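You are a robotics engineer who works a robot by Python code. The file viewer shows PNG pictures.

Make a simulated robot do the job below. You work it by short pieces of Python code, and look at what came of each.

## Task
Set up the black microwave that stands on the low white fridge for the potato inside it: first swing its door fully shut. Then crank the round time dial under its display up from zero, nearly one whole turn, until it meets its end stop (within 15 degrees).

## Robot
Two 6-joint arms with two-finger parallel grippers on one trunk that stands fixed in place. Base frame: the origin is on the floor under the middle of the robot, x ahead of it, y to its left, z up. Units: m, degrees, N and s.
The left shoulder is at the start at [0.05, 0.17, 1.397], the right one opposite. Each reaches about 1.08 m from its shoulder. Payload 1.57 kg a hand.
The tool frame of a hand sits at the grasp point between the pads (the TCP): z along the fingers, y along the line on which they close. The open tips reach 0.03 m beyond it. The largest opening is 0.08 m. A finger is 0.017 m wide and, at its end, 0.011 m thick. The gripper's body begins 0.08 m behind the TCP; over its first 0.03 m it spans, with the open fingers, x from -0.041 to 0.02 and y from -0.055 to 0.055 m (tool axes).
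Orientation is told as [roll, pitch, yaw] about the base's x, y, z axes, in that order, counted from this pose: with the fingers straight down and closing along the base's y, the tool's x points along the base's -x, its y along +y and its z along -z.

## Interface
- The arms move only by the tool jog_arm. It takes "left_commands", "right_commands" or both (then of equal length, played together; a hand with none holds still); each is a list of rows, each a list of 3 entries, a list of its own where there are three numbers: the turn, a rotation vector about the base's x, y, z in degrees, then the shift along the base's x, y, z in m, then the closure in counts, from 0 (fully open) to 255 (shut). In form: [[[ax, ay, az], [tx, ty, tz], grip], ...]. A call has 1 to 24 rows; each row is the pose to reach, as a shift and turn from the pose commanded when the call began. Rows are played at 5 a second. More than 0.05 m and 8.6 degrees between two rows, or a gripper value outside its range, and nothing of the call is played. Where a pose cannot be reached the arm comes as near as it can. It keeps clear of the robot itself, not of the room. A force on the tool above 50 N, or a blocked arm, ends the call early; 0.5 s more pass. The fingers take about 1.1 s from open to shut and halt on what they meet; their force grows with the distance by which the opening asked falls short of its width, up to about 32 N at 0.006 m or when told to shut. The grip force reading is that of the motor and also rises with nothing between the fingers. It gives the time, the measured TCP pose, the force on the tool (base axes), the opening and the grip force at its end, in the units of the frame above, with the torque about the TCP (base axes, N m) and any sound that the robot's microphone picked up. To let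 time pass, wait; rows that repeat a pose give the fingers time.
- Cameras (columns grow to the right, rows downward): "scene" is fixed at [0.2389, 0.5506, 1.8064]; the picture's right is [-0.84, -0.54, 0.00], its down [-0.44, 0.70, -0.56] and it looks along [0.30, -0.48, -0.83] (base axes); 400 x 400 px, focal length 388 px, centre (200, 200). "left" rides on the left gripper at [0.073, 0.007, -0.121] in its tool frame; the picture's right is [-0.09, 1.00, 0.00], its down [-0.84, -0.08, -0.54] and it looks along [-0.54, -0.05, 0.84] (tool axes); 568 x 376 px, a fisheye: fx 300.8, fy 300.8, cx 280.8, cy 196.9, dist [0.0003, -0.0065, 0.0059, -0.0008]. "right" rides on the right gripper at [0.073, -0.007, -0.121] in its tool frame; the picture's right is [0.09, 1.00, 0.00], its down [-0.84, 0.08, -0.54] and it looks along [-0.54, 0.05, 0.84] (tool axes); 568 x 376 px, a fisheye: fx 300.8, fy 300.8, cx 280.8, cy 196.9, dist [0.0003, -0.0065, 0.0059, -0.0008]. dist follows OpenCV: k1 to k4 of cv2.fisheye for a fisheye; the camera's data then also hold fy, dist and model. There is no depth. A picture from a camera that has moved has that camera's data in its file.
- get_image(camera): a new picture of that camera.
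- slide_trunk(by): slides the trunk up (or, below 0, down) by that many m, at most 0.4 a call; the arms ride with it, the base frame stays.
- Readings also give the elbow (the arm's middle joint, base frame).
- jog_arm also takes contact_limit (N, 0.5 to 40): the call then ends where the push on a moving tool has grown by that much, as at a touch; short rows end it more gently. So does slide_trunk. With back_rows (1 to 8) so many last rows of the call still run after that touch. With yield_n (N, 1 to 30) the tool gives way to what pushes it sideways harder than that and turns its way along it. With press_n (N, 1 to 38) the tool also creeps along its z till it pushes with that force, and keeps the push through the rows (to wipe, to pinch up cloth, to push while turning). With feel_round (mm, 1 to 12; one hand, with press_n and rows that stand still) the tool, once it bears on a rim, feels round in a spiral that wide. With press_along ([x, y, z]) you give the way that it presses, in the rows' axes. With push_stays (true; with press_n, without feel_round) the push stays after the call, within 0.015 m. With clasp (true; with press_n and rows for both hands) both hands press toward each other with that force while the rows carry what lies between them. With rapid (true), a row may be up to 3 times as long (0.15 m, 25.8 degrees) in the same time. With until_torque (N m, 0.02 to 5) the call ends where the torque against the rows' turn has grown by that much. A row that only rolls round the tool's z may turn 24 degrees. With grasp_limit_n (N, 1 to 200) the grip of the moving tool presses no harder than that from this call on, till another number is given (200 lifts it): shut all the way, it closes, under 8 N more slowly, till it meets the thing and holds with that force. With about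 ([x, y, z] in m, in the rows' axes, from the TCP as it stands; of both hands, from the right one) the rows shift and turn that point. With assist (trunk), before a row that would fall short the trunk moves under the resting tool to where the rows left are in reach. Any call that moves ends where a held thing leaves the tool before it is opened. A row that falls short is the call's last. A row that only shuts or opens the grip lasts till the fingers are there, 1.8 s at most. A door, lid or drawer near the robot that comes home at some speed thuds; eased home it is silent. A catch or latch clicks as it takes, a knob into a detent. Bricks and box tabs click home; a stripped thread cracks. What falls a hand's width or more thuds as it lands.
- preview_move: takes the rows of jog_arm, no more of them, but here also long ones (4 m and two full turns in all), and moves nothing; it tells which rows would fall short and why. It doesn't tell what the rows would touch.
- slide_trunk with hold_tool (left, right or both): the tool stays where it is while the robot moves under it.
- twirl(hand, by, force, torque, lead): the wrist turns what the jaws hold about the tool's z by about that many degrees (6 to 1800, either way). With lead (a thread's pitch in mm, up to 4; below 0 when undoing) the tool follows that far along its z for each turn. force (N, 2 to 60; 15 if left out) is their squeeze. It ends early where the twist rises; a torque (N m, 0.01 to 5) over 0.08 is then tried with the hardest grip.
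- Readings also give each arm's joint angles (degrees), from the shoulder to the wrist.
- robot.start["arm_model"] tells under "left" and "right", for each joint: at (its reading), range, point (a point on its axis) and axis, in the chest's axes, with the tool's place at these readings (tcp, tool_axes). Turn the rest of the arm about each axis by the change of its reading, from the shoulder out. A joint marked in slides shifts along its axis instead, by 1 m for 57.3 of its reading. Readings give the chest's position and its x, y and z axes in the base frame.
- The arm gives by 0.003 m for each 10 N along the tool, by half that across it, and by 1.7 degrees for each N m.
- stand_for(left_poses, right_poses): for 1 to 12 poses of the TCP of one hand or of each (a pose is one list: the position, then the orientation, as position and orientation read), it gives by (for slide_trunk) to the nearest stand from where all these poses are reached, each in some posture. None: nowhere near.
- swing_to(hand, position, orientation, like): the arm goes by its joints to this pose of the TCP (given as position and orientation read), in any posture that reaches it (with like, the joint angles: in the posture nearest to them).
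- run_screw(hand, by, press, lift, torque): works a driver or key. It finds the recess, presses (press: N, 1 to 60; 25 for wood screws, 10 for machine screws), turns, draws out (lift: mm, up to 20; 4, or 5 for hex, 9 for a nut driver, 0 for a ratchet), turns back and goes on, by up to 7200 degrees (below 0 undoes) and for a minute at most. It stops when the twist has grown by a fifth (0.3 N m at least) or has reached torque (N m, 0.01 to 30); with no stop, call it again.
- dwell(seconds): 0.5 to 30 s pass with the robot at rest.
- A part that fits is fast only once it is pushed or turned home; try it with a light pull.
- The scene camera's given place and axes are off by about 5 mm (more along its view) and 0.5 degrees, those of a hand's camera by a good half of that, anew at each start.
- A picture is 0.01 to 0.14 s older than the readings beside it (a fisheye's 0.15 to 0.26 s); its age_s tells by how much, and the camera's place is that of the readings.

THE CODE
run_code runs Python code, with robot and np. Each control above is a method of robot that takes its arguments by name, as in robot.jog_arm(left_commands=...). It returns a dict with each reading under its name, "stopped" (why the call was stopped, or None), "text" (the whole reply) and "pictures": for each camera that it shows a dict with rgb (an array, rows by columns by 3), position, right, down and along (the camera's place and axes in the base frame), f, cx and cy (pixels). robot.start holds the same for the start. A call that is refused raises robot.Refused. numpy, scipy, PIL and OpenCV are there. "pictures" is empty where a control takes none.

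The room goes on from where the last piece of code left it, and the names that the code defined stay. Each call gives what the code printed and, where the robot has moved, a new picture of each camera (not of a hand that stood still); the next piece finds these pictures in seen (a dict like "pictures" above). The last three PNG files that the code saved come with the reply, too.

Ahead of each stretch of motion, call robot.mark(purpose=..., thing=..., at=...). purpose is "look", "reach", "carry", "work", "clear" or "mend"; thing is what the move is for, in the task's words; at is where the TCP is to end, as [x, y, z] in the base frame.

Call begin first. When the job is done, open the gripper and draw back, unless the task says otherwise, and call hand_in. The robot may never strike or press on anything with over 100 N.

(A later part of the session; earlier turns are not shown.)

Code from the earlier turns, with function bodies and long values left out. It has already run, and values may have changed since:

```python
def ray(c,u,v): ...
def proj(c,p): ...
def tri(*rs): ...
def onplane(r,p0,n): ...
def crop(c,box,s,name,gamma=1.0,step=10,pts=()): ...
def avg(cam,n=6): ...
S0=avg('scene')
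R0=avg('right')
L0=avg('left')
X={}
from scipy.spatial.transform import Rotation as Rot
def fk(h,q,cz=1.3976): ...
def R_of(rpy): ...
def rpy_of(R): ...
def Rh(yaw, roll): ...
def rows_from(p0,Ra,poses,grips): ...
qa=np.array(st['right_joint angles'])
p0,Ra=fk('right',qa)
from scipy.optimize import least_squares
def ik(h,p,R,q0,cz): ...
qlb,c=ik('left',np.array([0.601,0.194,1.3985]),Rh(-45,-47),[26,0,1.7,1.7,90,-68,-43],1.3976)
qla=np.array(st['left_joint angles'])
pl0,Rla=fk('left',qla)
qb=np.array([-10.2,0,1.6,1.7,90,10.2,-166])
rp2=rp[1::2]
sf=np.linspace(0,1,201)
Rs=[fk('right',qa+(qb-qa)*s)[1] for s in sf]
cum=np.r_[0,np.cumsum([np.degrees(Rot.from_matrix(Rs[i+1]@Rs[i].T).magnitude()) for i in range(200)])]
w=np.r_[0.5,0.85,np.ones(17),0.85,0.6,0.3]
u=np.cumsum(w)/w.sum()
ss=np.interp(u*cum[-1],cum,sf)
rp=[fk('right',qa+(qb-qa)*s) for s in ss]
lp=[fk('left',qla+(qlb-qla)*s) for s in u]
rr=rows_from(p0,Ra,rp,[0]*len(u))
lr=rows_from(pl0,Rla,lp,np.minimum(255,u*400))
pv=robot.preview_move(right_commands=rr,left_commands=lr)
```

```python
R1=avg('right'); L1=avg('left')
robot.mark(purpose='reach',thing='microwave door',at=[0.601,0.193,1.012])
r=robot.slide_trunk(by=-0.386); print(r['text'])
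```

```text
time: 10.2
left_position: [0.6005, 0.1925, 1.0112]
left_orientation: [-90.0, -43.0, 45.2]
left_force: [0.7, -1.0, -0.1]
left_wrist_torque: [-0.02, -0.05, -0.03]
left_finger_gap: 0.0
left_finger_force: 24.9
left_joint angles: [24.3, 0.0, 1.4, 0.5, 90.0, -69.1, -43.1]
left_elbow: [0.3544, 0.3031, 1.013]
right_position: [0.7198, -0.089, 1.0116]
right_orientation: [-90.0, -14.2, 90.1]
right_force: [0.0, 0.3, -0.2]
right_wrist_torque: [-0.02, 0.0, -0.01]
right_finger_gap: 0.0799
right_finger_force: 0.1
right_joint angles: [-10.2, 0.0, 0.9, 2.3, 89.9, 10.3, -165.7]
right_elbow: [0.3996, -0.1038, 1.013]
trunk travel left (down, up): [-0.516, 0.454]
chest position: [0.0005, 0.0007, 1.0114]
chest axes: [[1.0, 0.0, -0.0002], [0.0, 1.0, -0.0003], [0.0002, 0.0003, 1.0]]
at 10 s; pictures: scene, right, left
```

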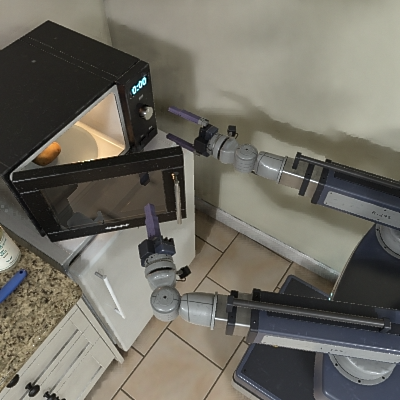

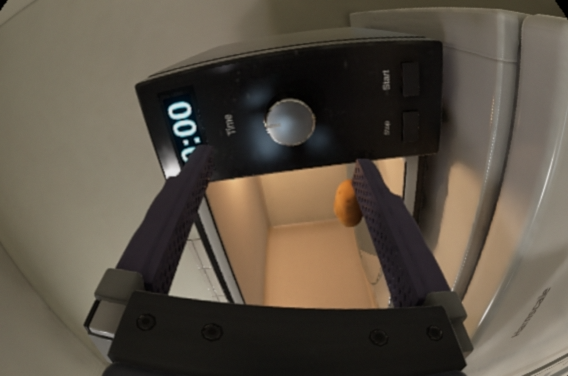

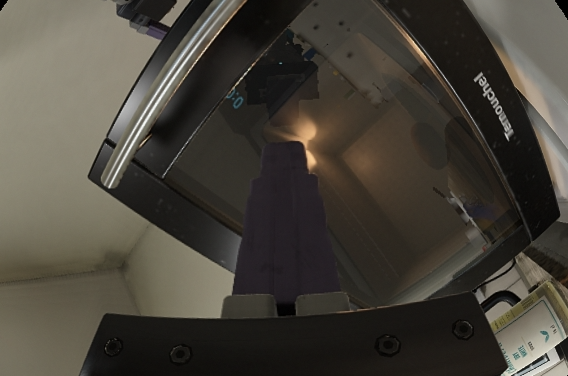

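```python
R2=avg('right'); L2=avg('left'); S2=avg('scene'); cur=r
crop(R2,(210,60,350,180),9,'a.png',0.7,pts=[X['dial face'],X['label']])
crop(L2,(0,0,568,376),2,'b.png',0.6,step=20,pts=list(X.values()))
crop(R2,(120,20,460,200),4,'c.png',0.6,step=20,pts=list(X.values()))
```

```text
at 10 s; pictures: a.png, b.png, c.png
```

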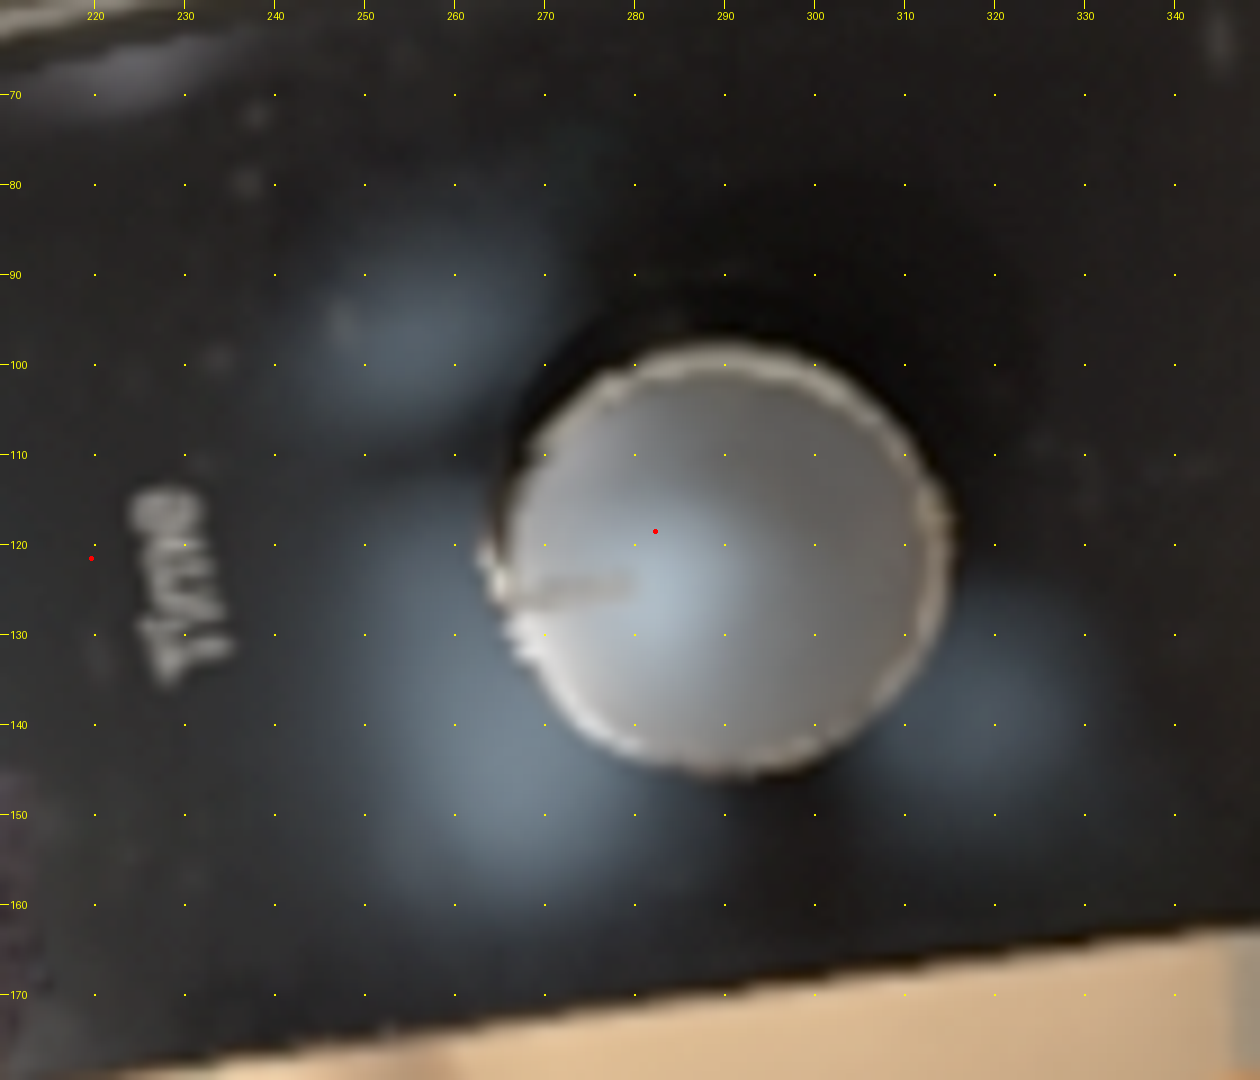

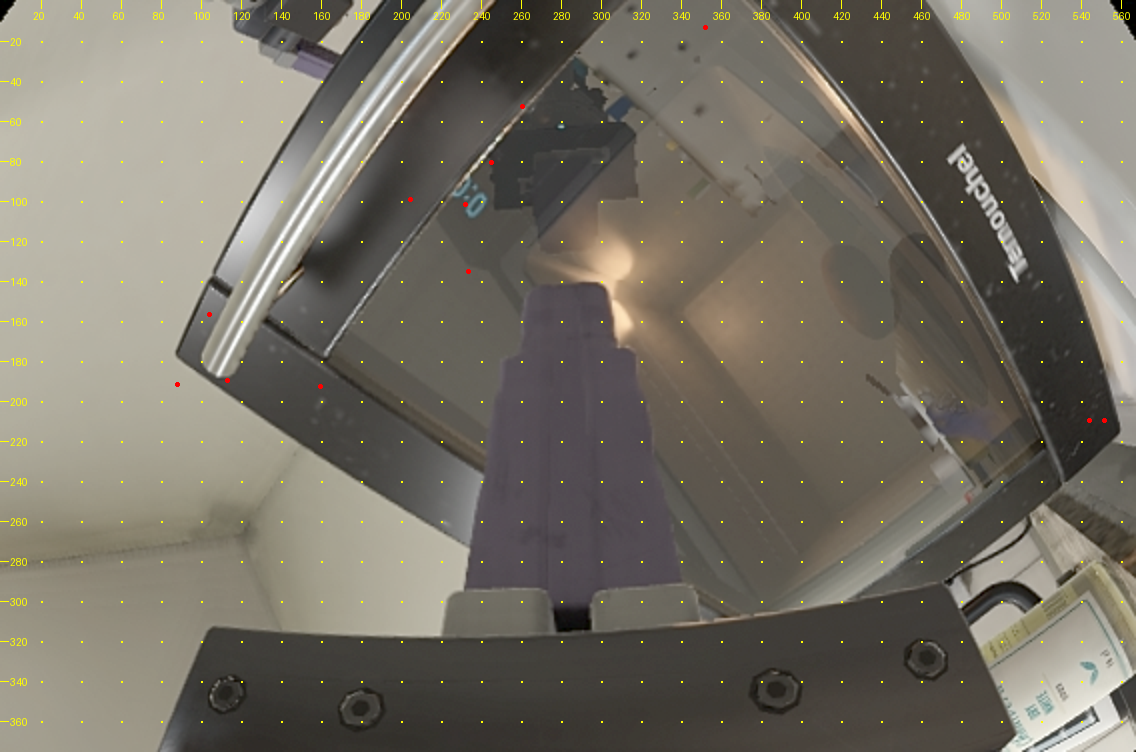

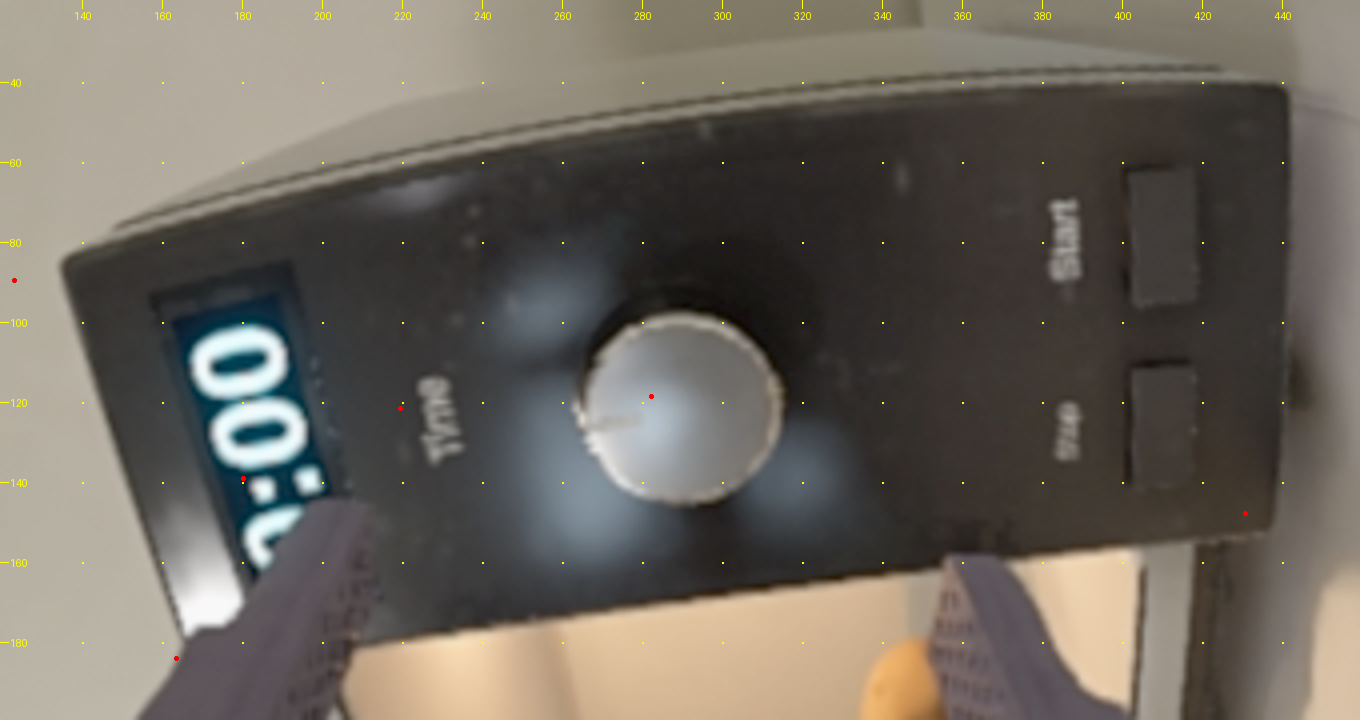

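```python
T2={
'dial face':[(R2,290.3,122),(R0,428.3,196.5)],
'colon':[(R2,190.5,140.5),(R0,459,258)],
'label':[(R2,229.5,124.5),(R0,439,235.5)],
'panel bot left':[(R2,437.5,153),(R0,418,165.5)],
'stop':[(R2,386.5,127),(R0,414.5,178)],
'start':[(R2,385.5,79.5),(R0,387,175)],
'door top free outer':[(L2,87,176),(L0,-1,300)],
'door seam free':[(L2,106,137),(L0,12.5,279.5)],
'door bot hinge outer':[(L2,559.5,215),(L0,226.5,288)],
'win top free':[(L2,162,178),(L0,40,299)],
'win top free S':[(L2,162,178),(S0,161.5,170)],
'door top free S':[(L2,87,176),(S0,182,153.7)],
'door bot hinge S':[(L2,559.5,215),(S0,51.5,241.5)],
}
X2={}
for k,v in T2.items():
    p,e=tri(*[ray(*a) for a in v]); X2[k]=p; print(k,p,np.array(e))
```

```text
dial face [ 0.8246 -0.0854  1.0041] [0.0005 0.0005]
colon [ 0.8445 -0.0766  1.0956] [0.0002 0.0002]
label [ 0.8451 -0.0851  1.0565] [0.0005 0.0005]
panel bot left [ 0.8462 -0.0315  0.8638] [0.0015 0.0015]
stop [ 0.843  -0.0643  0.92  ] [0.0008 0.0008]
start [ 0.8444 -0.109   0.9185] [0.0026 0.0026]
door top free outer [0.58   0.0707 1.1419] [0.0007 0.0007]
door seam free [0.5807 0.0697 1.0979] [0.0001 0.0001]
door bot hinge outer [0.8479 0.3426 0.8599] [0.006 0.006]
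win top free [0.6201 0.1094 1.0978] [0.0002 0.0002]
win top free S [0.62   0.1141 1.0951] [0.0036 0.0036]
door top free S [0.5824 0.0769 1.1387] [0.0058 0.0058]
door bot hinge S [0.8572 0.3447 0.8554] [0.0053 0.0053]
at 10 s; pictures: none, as the robot has not moved
```

```python
H=np.array([0.846,0.343,1.0112])
def doorpose(a,rad=0.28):
    yaw=np.interp(a,[0,45],[-18,-45]); A=np.radians(a)
    R=Rh(yaw,-47); return H+rad*np.array([-np.sin(A),-np.cos(A),0])-0.03*R[:,2],R
def here(h,r): return np.array(r[h+'_position']),R_of(r[h+'_orientation'])
pl,Rl=here('left',cur)
pc,Rc=doorpose(44.5)
poses=[(pl+(pc-pl)*s,Rc) for s in (0.25,0.55,0.8,1)]+[doorpose(a) for a in (42.8,40.7,38.2,35.4,32.6,29.8,27,24.2,21.4,18.6,15.8,13.2,10.8,8.7,6.9,5.5,4.5)]
rows=rows_from(pl,Rl,poses,[255]*len(poses))
pv=robot.preview_move(left_commands=rows_from(pl,Rl,poses+[doorpose(-2)],[255]*(len(poses)+1))); print(pv['text'])
if pv['text'].startswith('every'):
    robot.mark(purpose='work',thing='microwave door',at=[float(x) for x in doorpose(0)[0]])
    cur=robot.jog_arm(left_commands=rows); print(cur['text'])
    if cur['stopped'] is None and np.linalg.norm(cur['left_force'])<10:
        pl,Rl=poses[-1]
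        poses2=[doorpose(a) for a in (3.6,2.7,1.9,1.2,0.6,0,-0.5,-1.0,-1.5)]
        cur=robot.jog_arm(left_commands=rows_from(pl,Rl,poses2,[255]*len(poses2)),contact_limit=16); print(cur['text'])
```

```text
every row is in reach
time: 14.8
left_position: [0.7968, 0.0755, 1.0102]
left_orientation: [-89.8, -43.1, 69.0]
left_force: [-1.2, -0.4, 0.5]
left_wrist_torque: [0.0, 0.0, 0.01]
left_finger_gap: 0.0
left_finger_force: 24.9
left_joint angles: [-1.7, 0.0, 4.4, 3.7, 89.7, -19.3, -42.9]
left_elbow: [0.4902, 0.1584, 1.0116]
right_position: [0.7201, -0.0893, 1.0116]
right_orientation: [-90.0, -14.2, 90.0]
right_force: [-0.1, 0.2, -0.4]
right_wrist_torque: [0.02, 0.02, -0.01]
right_finger_gap: 0.0799
right_finger_force: 0.2
right_joint angles: [-10.2, 0.0, 0.9, 2.3, 90.1, 10.3, -165.9]
right_elbow: [0.3996, -0.1038, 1.013]
left joints allow a turn about the tool's z of: [130.0, -210.0]
trunk travel left (down, up): [-0.516, 0.454]
chest position: [0.0007, 0.0005, 1.0116]
chest axes: [[1.0, 0.0, -0.0004], [0.0, 1.0, -0.0001], [0.0004, 0.0001, 1.0]]
heard: click
time: 16.8
left_position: [0.8089, 0.0734, 1.0109]
left_orientation: [-89.5, -42.9, 70.9]
left_force: [-5.6, 0.4, -2.2]
left_wrist_torque: [-0.01, 0.07, 0.02]
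left_finger_gap: 0.0
left_finger_force: 25.1
left_joint angles: [-2.7, 0.0, 4.7, 4.0, 88.6, -16.0, -41.6]
left_elbow: [0.5003, 0.1482, 1.0122]
right_position: [0.7201, -0.0895, 1.0118]
right_orientation: [-90.0, -14.2, 90.0]
right_force: [-0.1, 0.2, 0.0]
right_wrist_torque: [-0.01, -0.01, -0.01]
right_finger_gap: 0.0799
right_finger_force: 0.1
right_joint angles: [-10.2, 0.0, 0.9, 2.3, 90.1, 10.3, -165.9]
right_elbow: [0.4013, -0.105, 1.0123]
left joints allow a turn about the tool's z of: [130.0, -210.0]
trunk travel left (down, up): [-0.517, 0.453]
chest position: [0.0005, 0.0005, 1.0116]
chest axes: [[1.0, -0.0001, -0.0001], [0.0001, 1.0, -0.0001], [0.0001, 0.0001, 1.0]]
stopped in row 7 (left hand): the force on the tool changed by as much as was asked; the commanded pose now lies on the row's line, as far along as the tool got
at 17 s; pictures: scene, left
```

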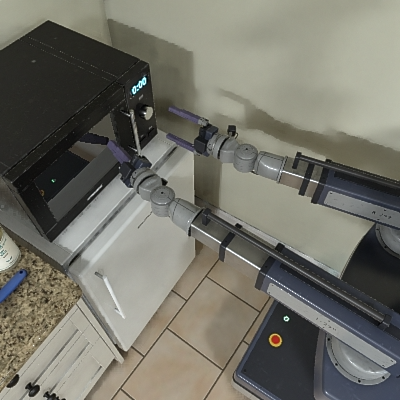

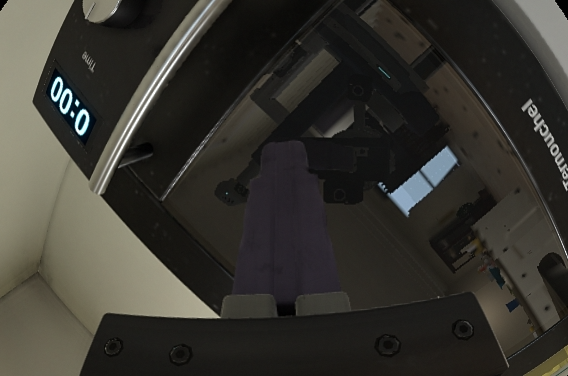

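```python
R3=avg('right'); L3=avg('left'); S3=avg('scene')
pr,Rr=here('right',cur)
tips=[pr+Rr@np.array([sx*0.0085,sy*0.04,z]) for sy in (-1,1) for sx in (1,-1) for z in (0.03,)]
print([proj(R3,t) for t in tips])
p00,R000=here('right',robot.start)
tips0=[p00+R000@np.array([sx*0.0085,sy*0.04,z]) for sy in (-1,1) for sx in (1,-1) for z in (0.03,0,-0.03,-0.06)]
crop(R0,(130,125,440,315),5,'a.png',0.6,pts=tips0)
crop(R3,(100,0,500,376),3,'b.png',0.55,step=20)
crop(S3,(0,40,210,260),5,'c.png',0.6)
print(tri(ray(L3,88.5,63),ray(R3,229.5,124.5)))
```

```text
[array([208.834 , 140.5561]), array([209.4187, 167.905 ]), array([352.6593, 152.4683]), array([346.8626, 178.7626])]
(array([ 0.8345, -0.0881,  1.0552]), [0.0008014765884498084, 0.0008014765884498424])
at 17 s; pictures: a.png, b.png, c.png
```

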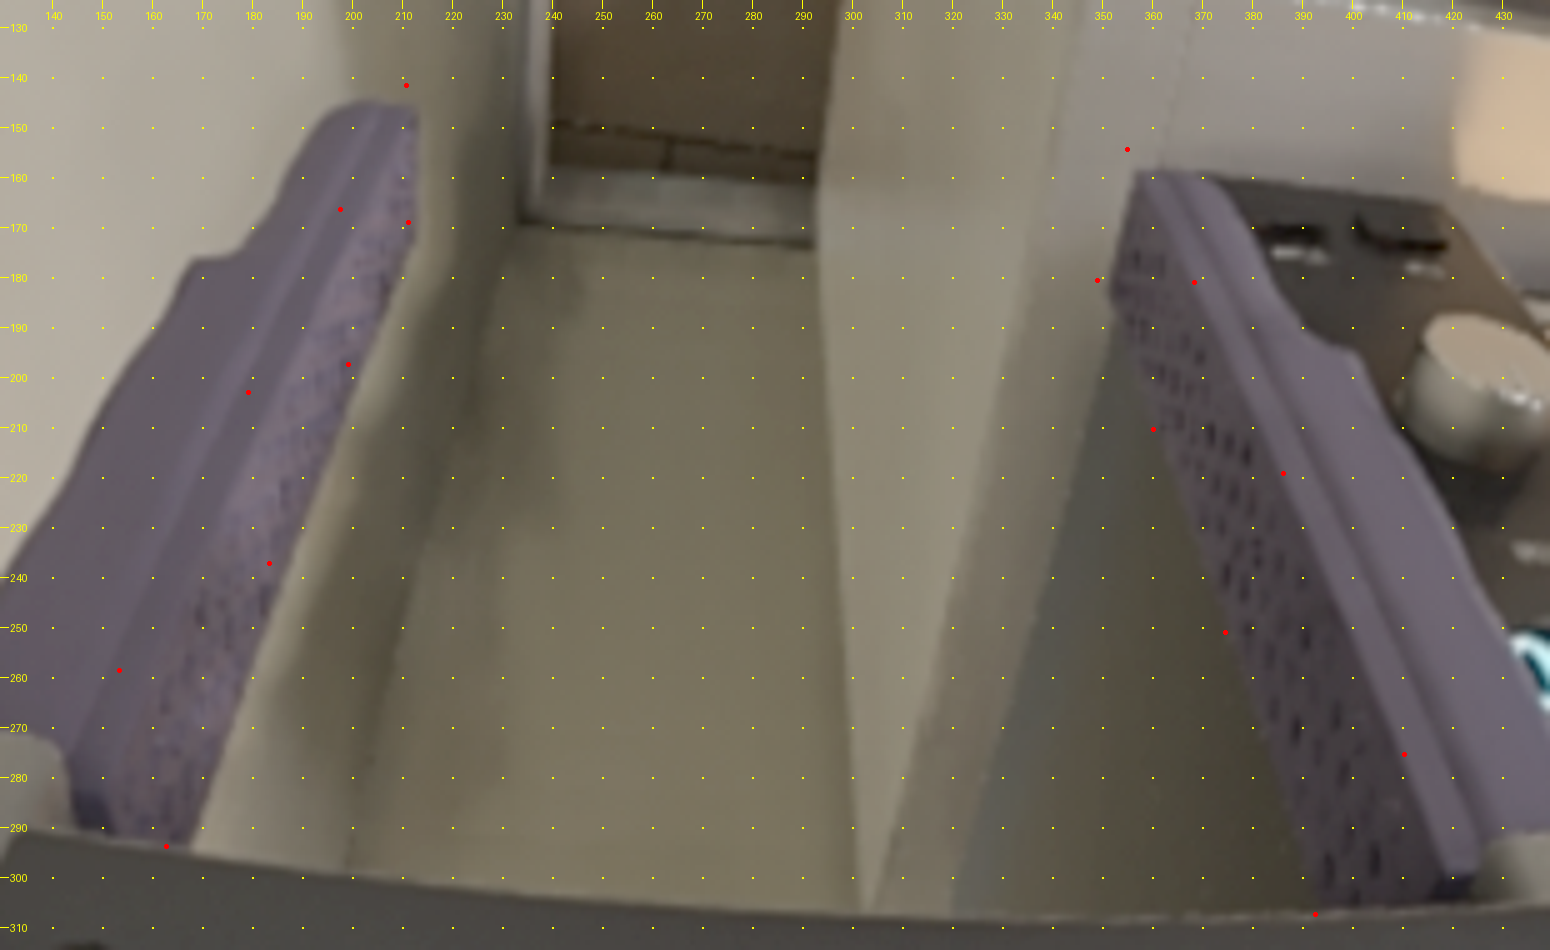

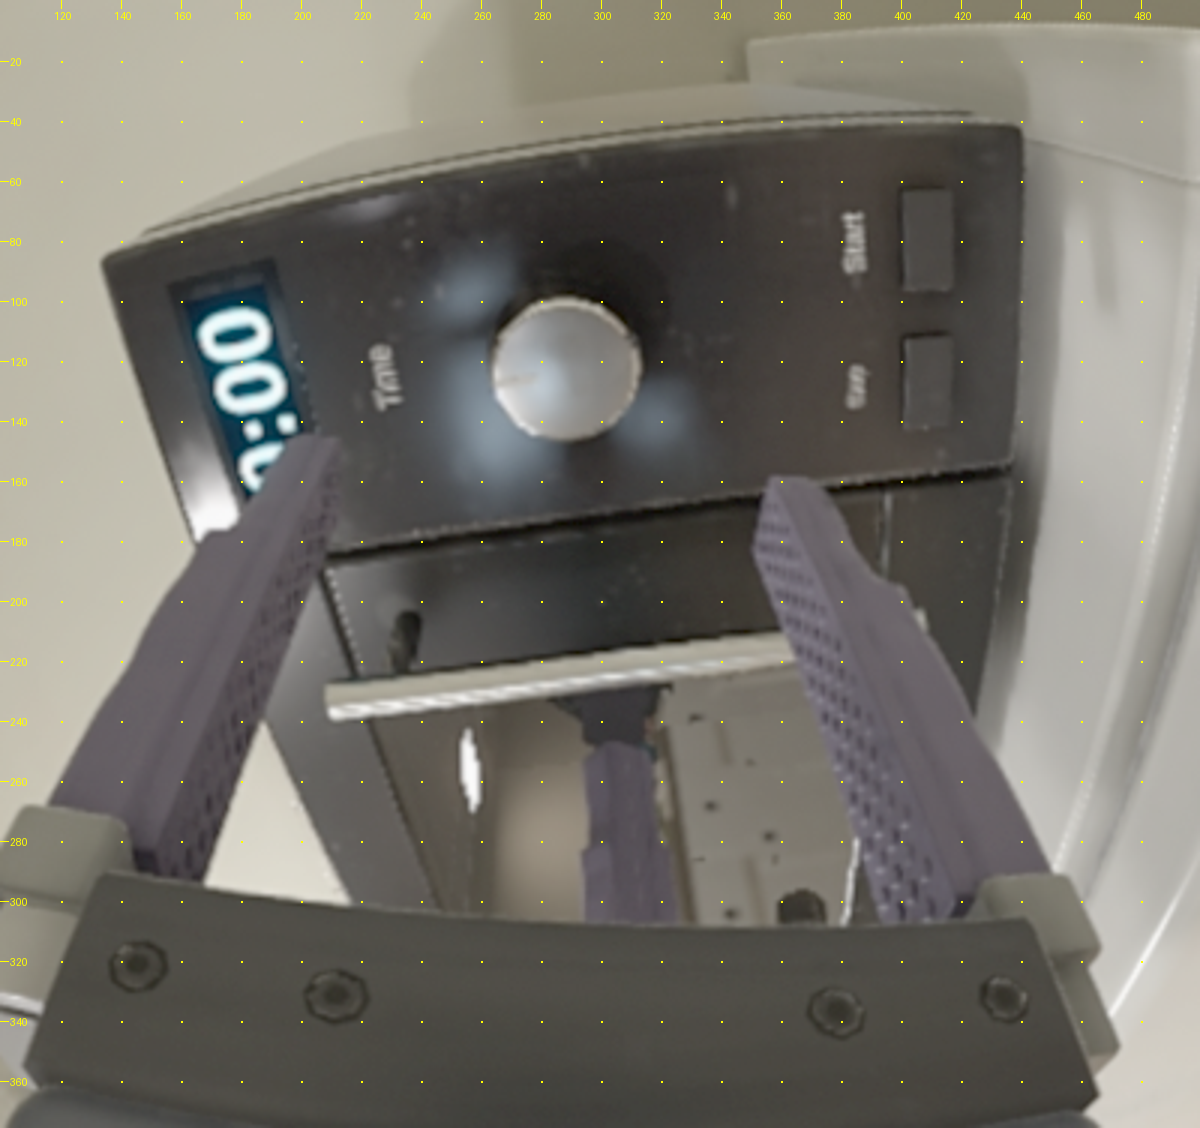

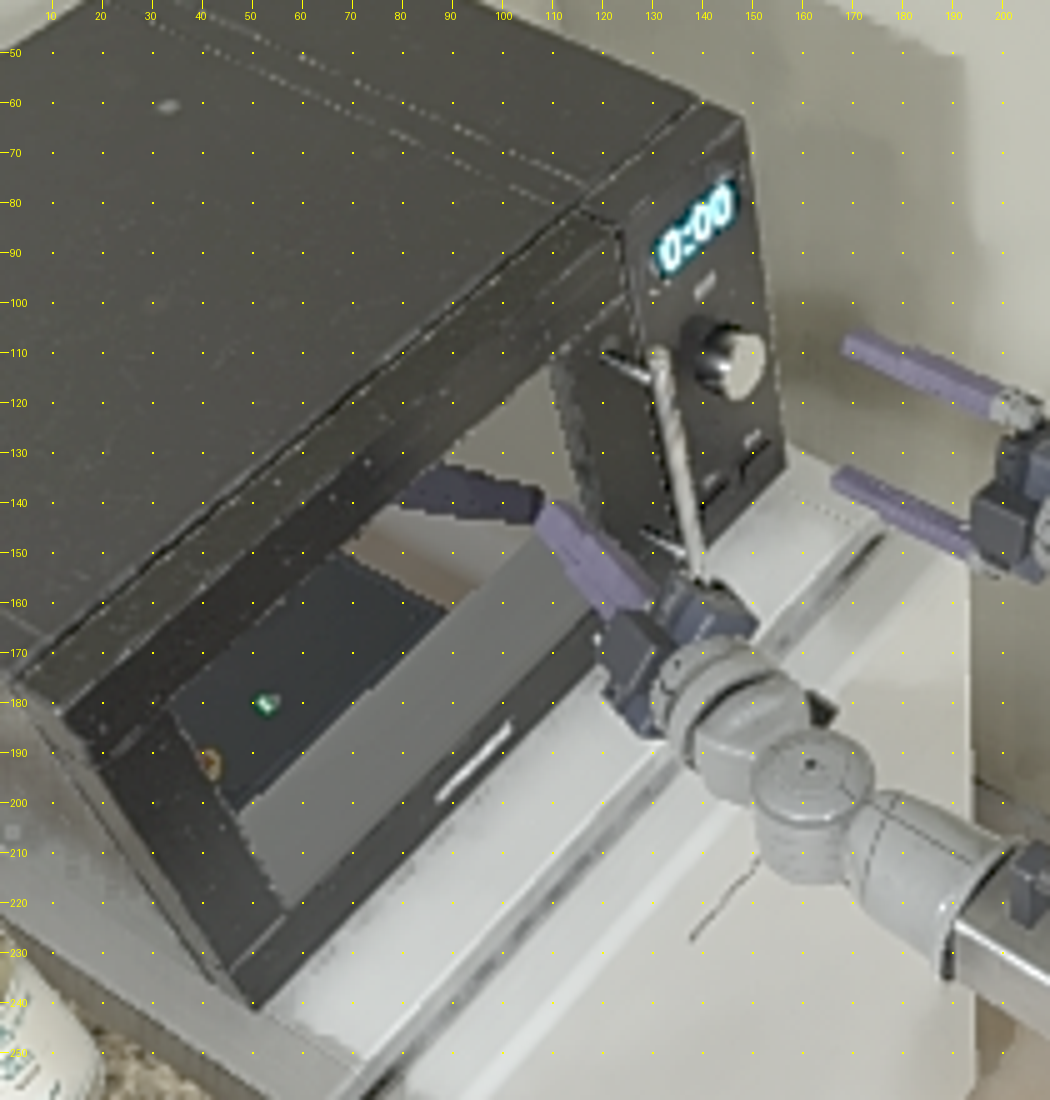

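```python
def fixR(c):
    d=dict(c); d['cx']=c['cx']+1.2; d['cy']=c['cy']+2.2
    d['position']=c['position']-0.00055*c['right']-0.0008*c['down']; return d
g=robot.get_image(camera='right'); print(g['text']); print(R2['position'],R2['along'],R3['position'],R3['along'])
for k,v in T2.items():
    if v[0][0] is R2: print(k,*tri(*[ray(fixR(a[0]),*a[1:]) for a in v]))
def rim(c,ctr,r0,r1,xp):
    from scipy.ndimage import map_coordinates,gaussian_filter
    G=gaussian_filter(c['rgb'].astype(float).mean(2),0.5); pts=[]
    for a in np.radians(np.arange(0,360,6)):
        rs=np.arange(r0,r1,0.1); u=ctr[0]+rs*np.cos(a); v=ctr[1]+rs*np.sin(a)
        pr_=map_coordinates(G,[v,u],order=3); i=np.argmin(np.gradient(pr_))
        pts.append(onplane(ray(fixR(c),u[i],v[i]),[xp,0,0],[1,0,0])[1:])
    pts=np.array(pts)
    s=least_squares(lambda x:np.linalg.norm(pts-x[:2],axis=1)-x[2],[*pts.mean(0),0.018],loss='cauchy',f_scale=0.0003)
    return s.x
for xp in (0.819,0.822,0.825): print(xp,rim(R2,(290,122),19,30,xp),rim(R3,(288,122.5),19,30,xp))
crop(R3,(240,80,340,170),10,'a.png',0.7)
crop(R0,(395,175,460,245),14,'b.png',0.7,step=5)
crop(L3,(20,0,200,160),6,'c.png',0.6)
```

```text
taken
[ 0.5986 -0.1607  1.    ] [0.841  0.5344 0.0839] [ 0.5989 -0.1611  1.0002] [0.8412 0.5342 0.0838]
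dial face [ 0.8202 -0.0898  1.005 ] [0.0006304870017004598, 0.0006304870017006317]
colon [ 0.8407 -0.0809  1.095 ] [0.0004175773222362172, 0.00041757732223639423]
label [ 0.8409 -0.0894  1.0565] [0.00047471373929127217, 0.00047471373929144976]
panel bot left [ 0.8389 -0.0392  0.87  ] [0.001869757520511463, 0.0018697575205116103]
stop [ 0.837  -0.0701  0.9235] [0.0011563007457538437, 0.0011563007457538973]
start [ 0.8386 -0.1136  0.9217] [0.0032266285424319982, 0.0032266285424320464]
0.819 [-0.0893  1.0056  0.0191] [-0.0894  1.0071  0.0188]
0.822 [-0.0883  1.0057  0.0193] [-0.0884  1.0072  0.0191]
0.825 [-0.0873  1.0058  0.0196] [-0.0874  1.0073  0.0194]
at 17 s; pictures: a.png, b.png, c.png
```

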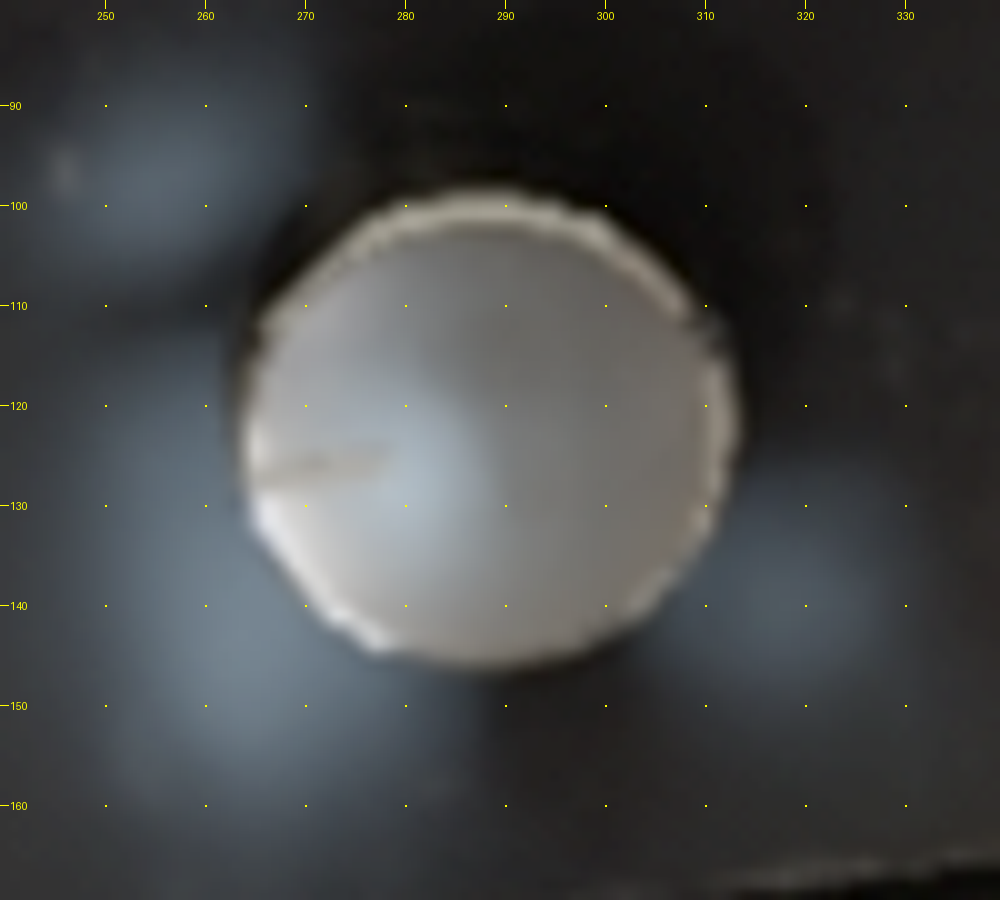

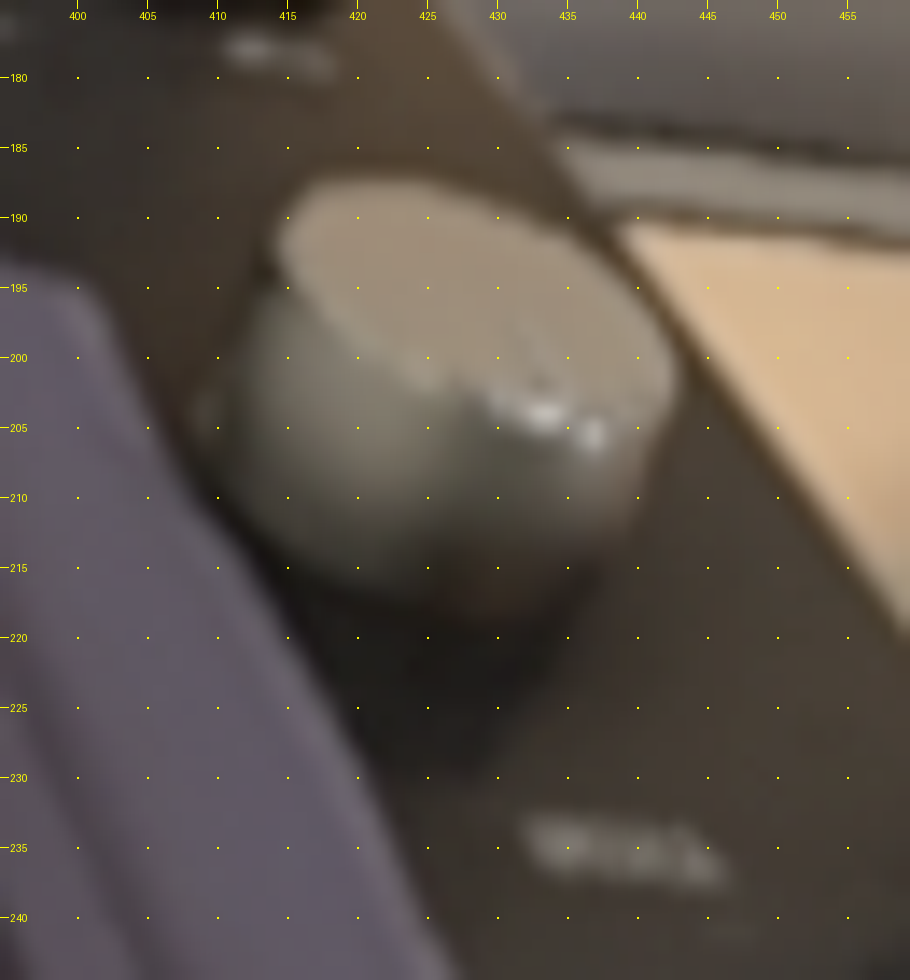

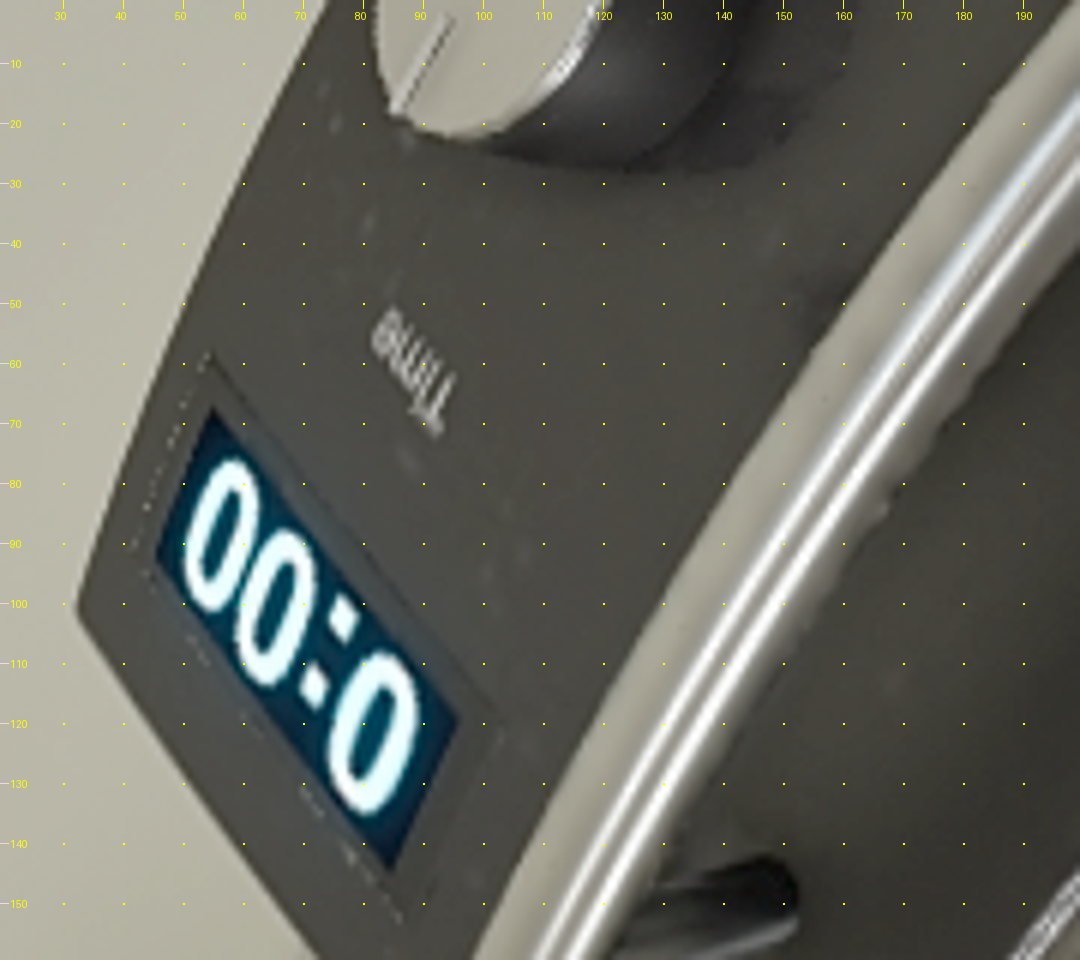

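```python
pl,Rl=here('left',cur)
us=[0.05,0.15,0.29,0.45,0.61,0.76,0.88,0.96,1]
pe=np.array([0.68,0.175,1.0112])
poses=[(pl+(pe-pl)*s,Rh(-19+(-40+19)*s,-47)) for s in us]
rows=rows_from(pl,Rl,poses,[255,255,210,160,110,60,10,0,0])
pv=robot.preview_move(left_commands=rows); print(pv['text'])
assert pv['text'].startswith('every')
robot.mark(purpose='clear',thing='microwave door',at=pe.tolist())
cur=robot.jog_arm(left_commands=rows); print(cur['text'])
pr,Rr=here('right',cur)
D=np.array([0.805,-0.089,1.0065]); Rg=Rh(0,-77)
us=[0.12,0.32,0.55,0.75,0.89,0.97,1]
poses=[(pr+(D-pr)*np.array([s,min(1,1.5*s),min(1,1.5*s)]),Rg) for s in us]
rows=rows_from(pr,Rr,poses,[15,30,45,60,70,70,70])
pv=robot.preview_move(right_commands=rows); print(pv['text'])
if pv['text'].startswith('every') and cur['stopped'] is None:
    robot.mark(purpose='reach',thing='time dial',at=D.tolist())
    cur=robot.jog_arm(right_commands=rows); print(cur['text'])
```

```text
every row is in reach
time: 19.1
left_position: [0.6802, 0.1742, 1.0126]
left_orientation: [-90.5, -42.8, 50.7]
left_force: [-0.2, -0.2, 0.6]
left_wrist_torque: [-0.04, -0.04, -0.06]
left_finger_gap: 0.0799
left_finger_force: 0.0
left_joint angles: [17.4, 0.0, 2.8, 2.0, 90.4, -57.0, -43.1]
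left_elbow: [0.4159, 0.2842, 1.0132]
right_position: [0.7199, -0.0891, 1.0117]
right_orientation: [-90.0, -14.2, 90.0]
right_force: [0.3, -0.2, -0.5]
right_wrist_torque: [-0.02, -0.06, -0.01]
right_finger_gap: 0.0799
right_finger_force: 0.2
right_joint angles: [-10.2, 0.0, 0.9, 2.3, 90.1, 10.3, -165.9]
right_elbow: [0.4021, -0.1057, 1.0129]
left joints allow a turn about the tool's z of: [120.0, -210.0]
trunk travel left (down, up): [-0.517, 0.453]
chest position: [0.0005, 0.0007, 1.0116]
chest axes: [[1.0, 0.0, -0.0002], [0.0, 1.0, -0.0003], [0.0002, 0.0003, 1.0]]
right hand would fall short: row 4, 5, 6, 7 (row 4: the arm can't take that pose from this posture; short by 0.017 m and 0.0 degrees; no clear posture reaches the last pose from here; with assist the robot looks for a place from which the rows are in reach)
at 19 s; pictures: scene, left
```

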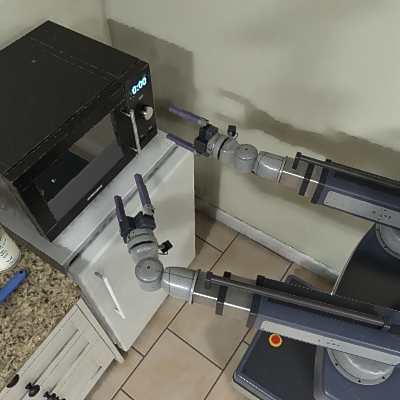

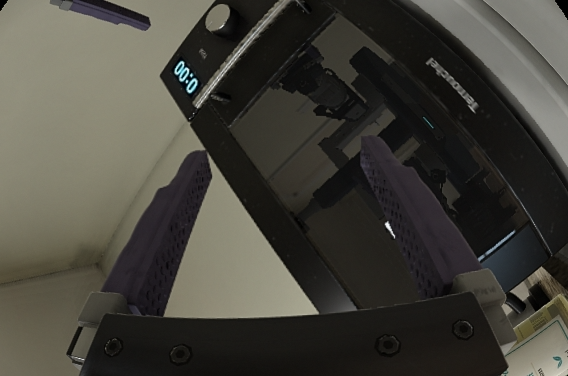

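```python
robot.mark(purpose='reach',thing='time dial',at=D.tolist())
cur=robot.slide_trunk(by=-0.005); print(cur['right_position'],cur['right_orientation'],cur['chest position'])
pr,Rr=here('right',cur)
rows=[[[0,0,0],[float((D[0]-pr[0])*s),float((D[1]-pr[1])*s),0],g] for s,g in zip(us,[15,30,45,60,70,70,70])]
pv=robot.preview_move(right_commands=rows); print(pv['text'])
if pv['text'].startswith('every'):
    cur=robot.jog_arm(right_commands=rows); print(cur['text'])
    R4=avg('right'); L4=avg('left'); S4=avg('scene')
    crop(R4,(190,100,390,260),7,'a.png',0.7)
    crop(L4,(130,0,290,110),8,'b.png',0.6)
    crop(S4,(110,60,210,160),10,'c.png',0.6)
```

```text
[0.7187, -0.0886, 1.005] [-90.0, -14.2, 90.1] [-0.0008, 0.0015, 1.0063]
every row is in reach
time: 21.7
left_position: [0.6827, 0.1747, 1.0061]
left_orientation: [-90.4, -42.8, 50.7]
left_force: [-0.3, -0.2, -0.7]
left_wrist_torque: [-0.02, -0.03, 0.0]
left_finger_gap: 0.0799
left_finger_force: 0.0
left_joint angles: [17.4, 0.0, 2.8, 2.0, 90.4, -57.0, -43.1]
left_elbow: [0.4152, 0.2844, 1.0074]
right_position: [0.8061, -0.0906, 1.0064]
right_orientation: [-89.9, -14.1, 90.0]
right_force: [0.0, -0.9, 0.2]
right_wrist_torque: [0.01, -0.03, 0.02]
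right_finger_gap: 0.0582
right_finger_force: 0.0
right_joint angles: [-8.5, 0.0, 3.4, 4.7, 90.3, 8.5, -166.2]
right_elbow: [0.4873, -0.1067, 1.0067]
right joints allow a turn about the tool's z of: [340.0, 0.0]
trunk travel left (down, up): [-0.512, 0.458]
chest position: [-0.0006, 0.0015, 1.0063]
chest axes: [[1.0, 0.0, -0.0004], [0.0, 1.0, -0.0003], [0.0004, 0.0003, 1.0]]
at 22 s; pictures: scene, right, left, a.png, b.png, c.png
```

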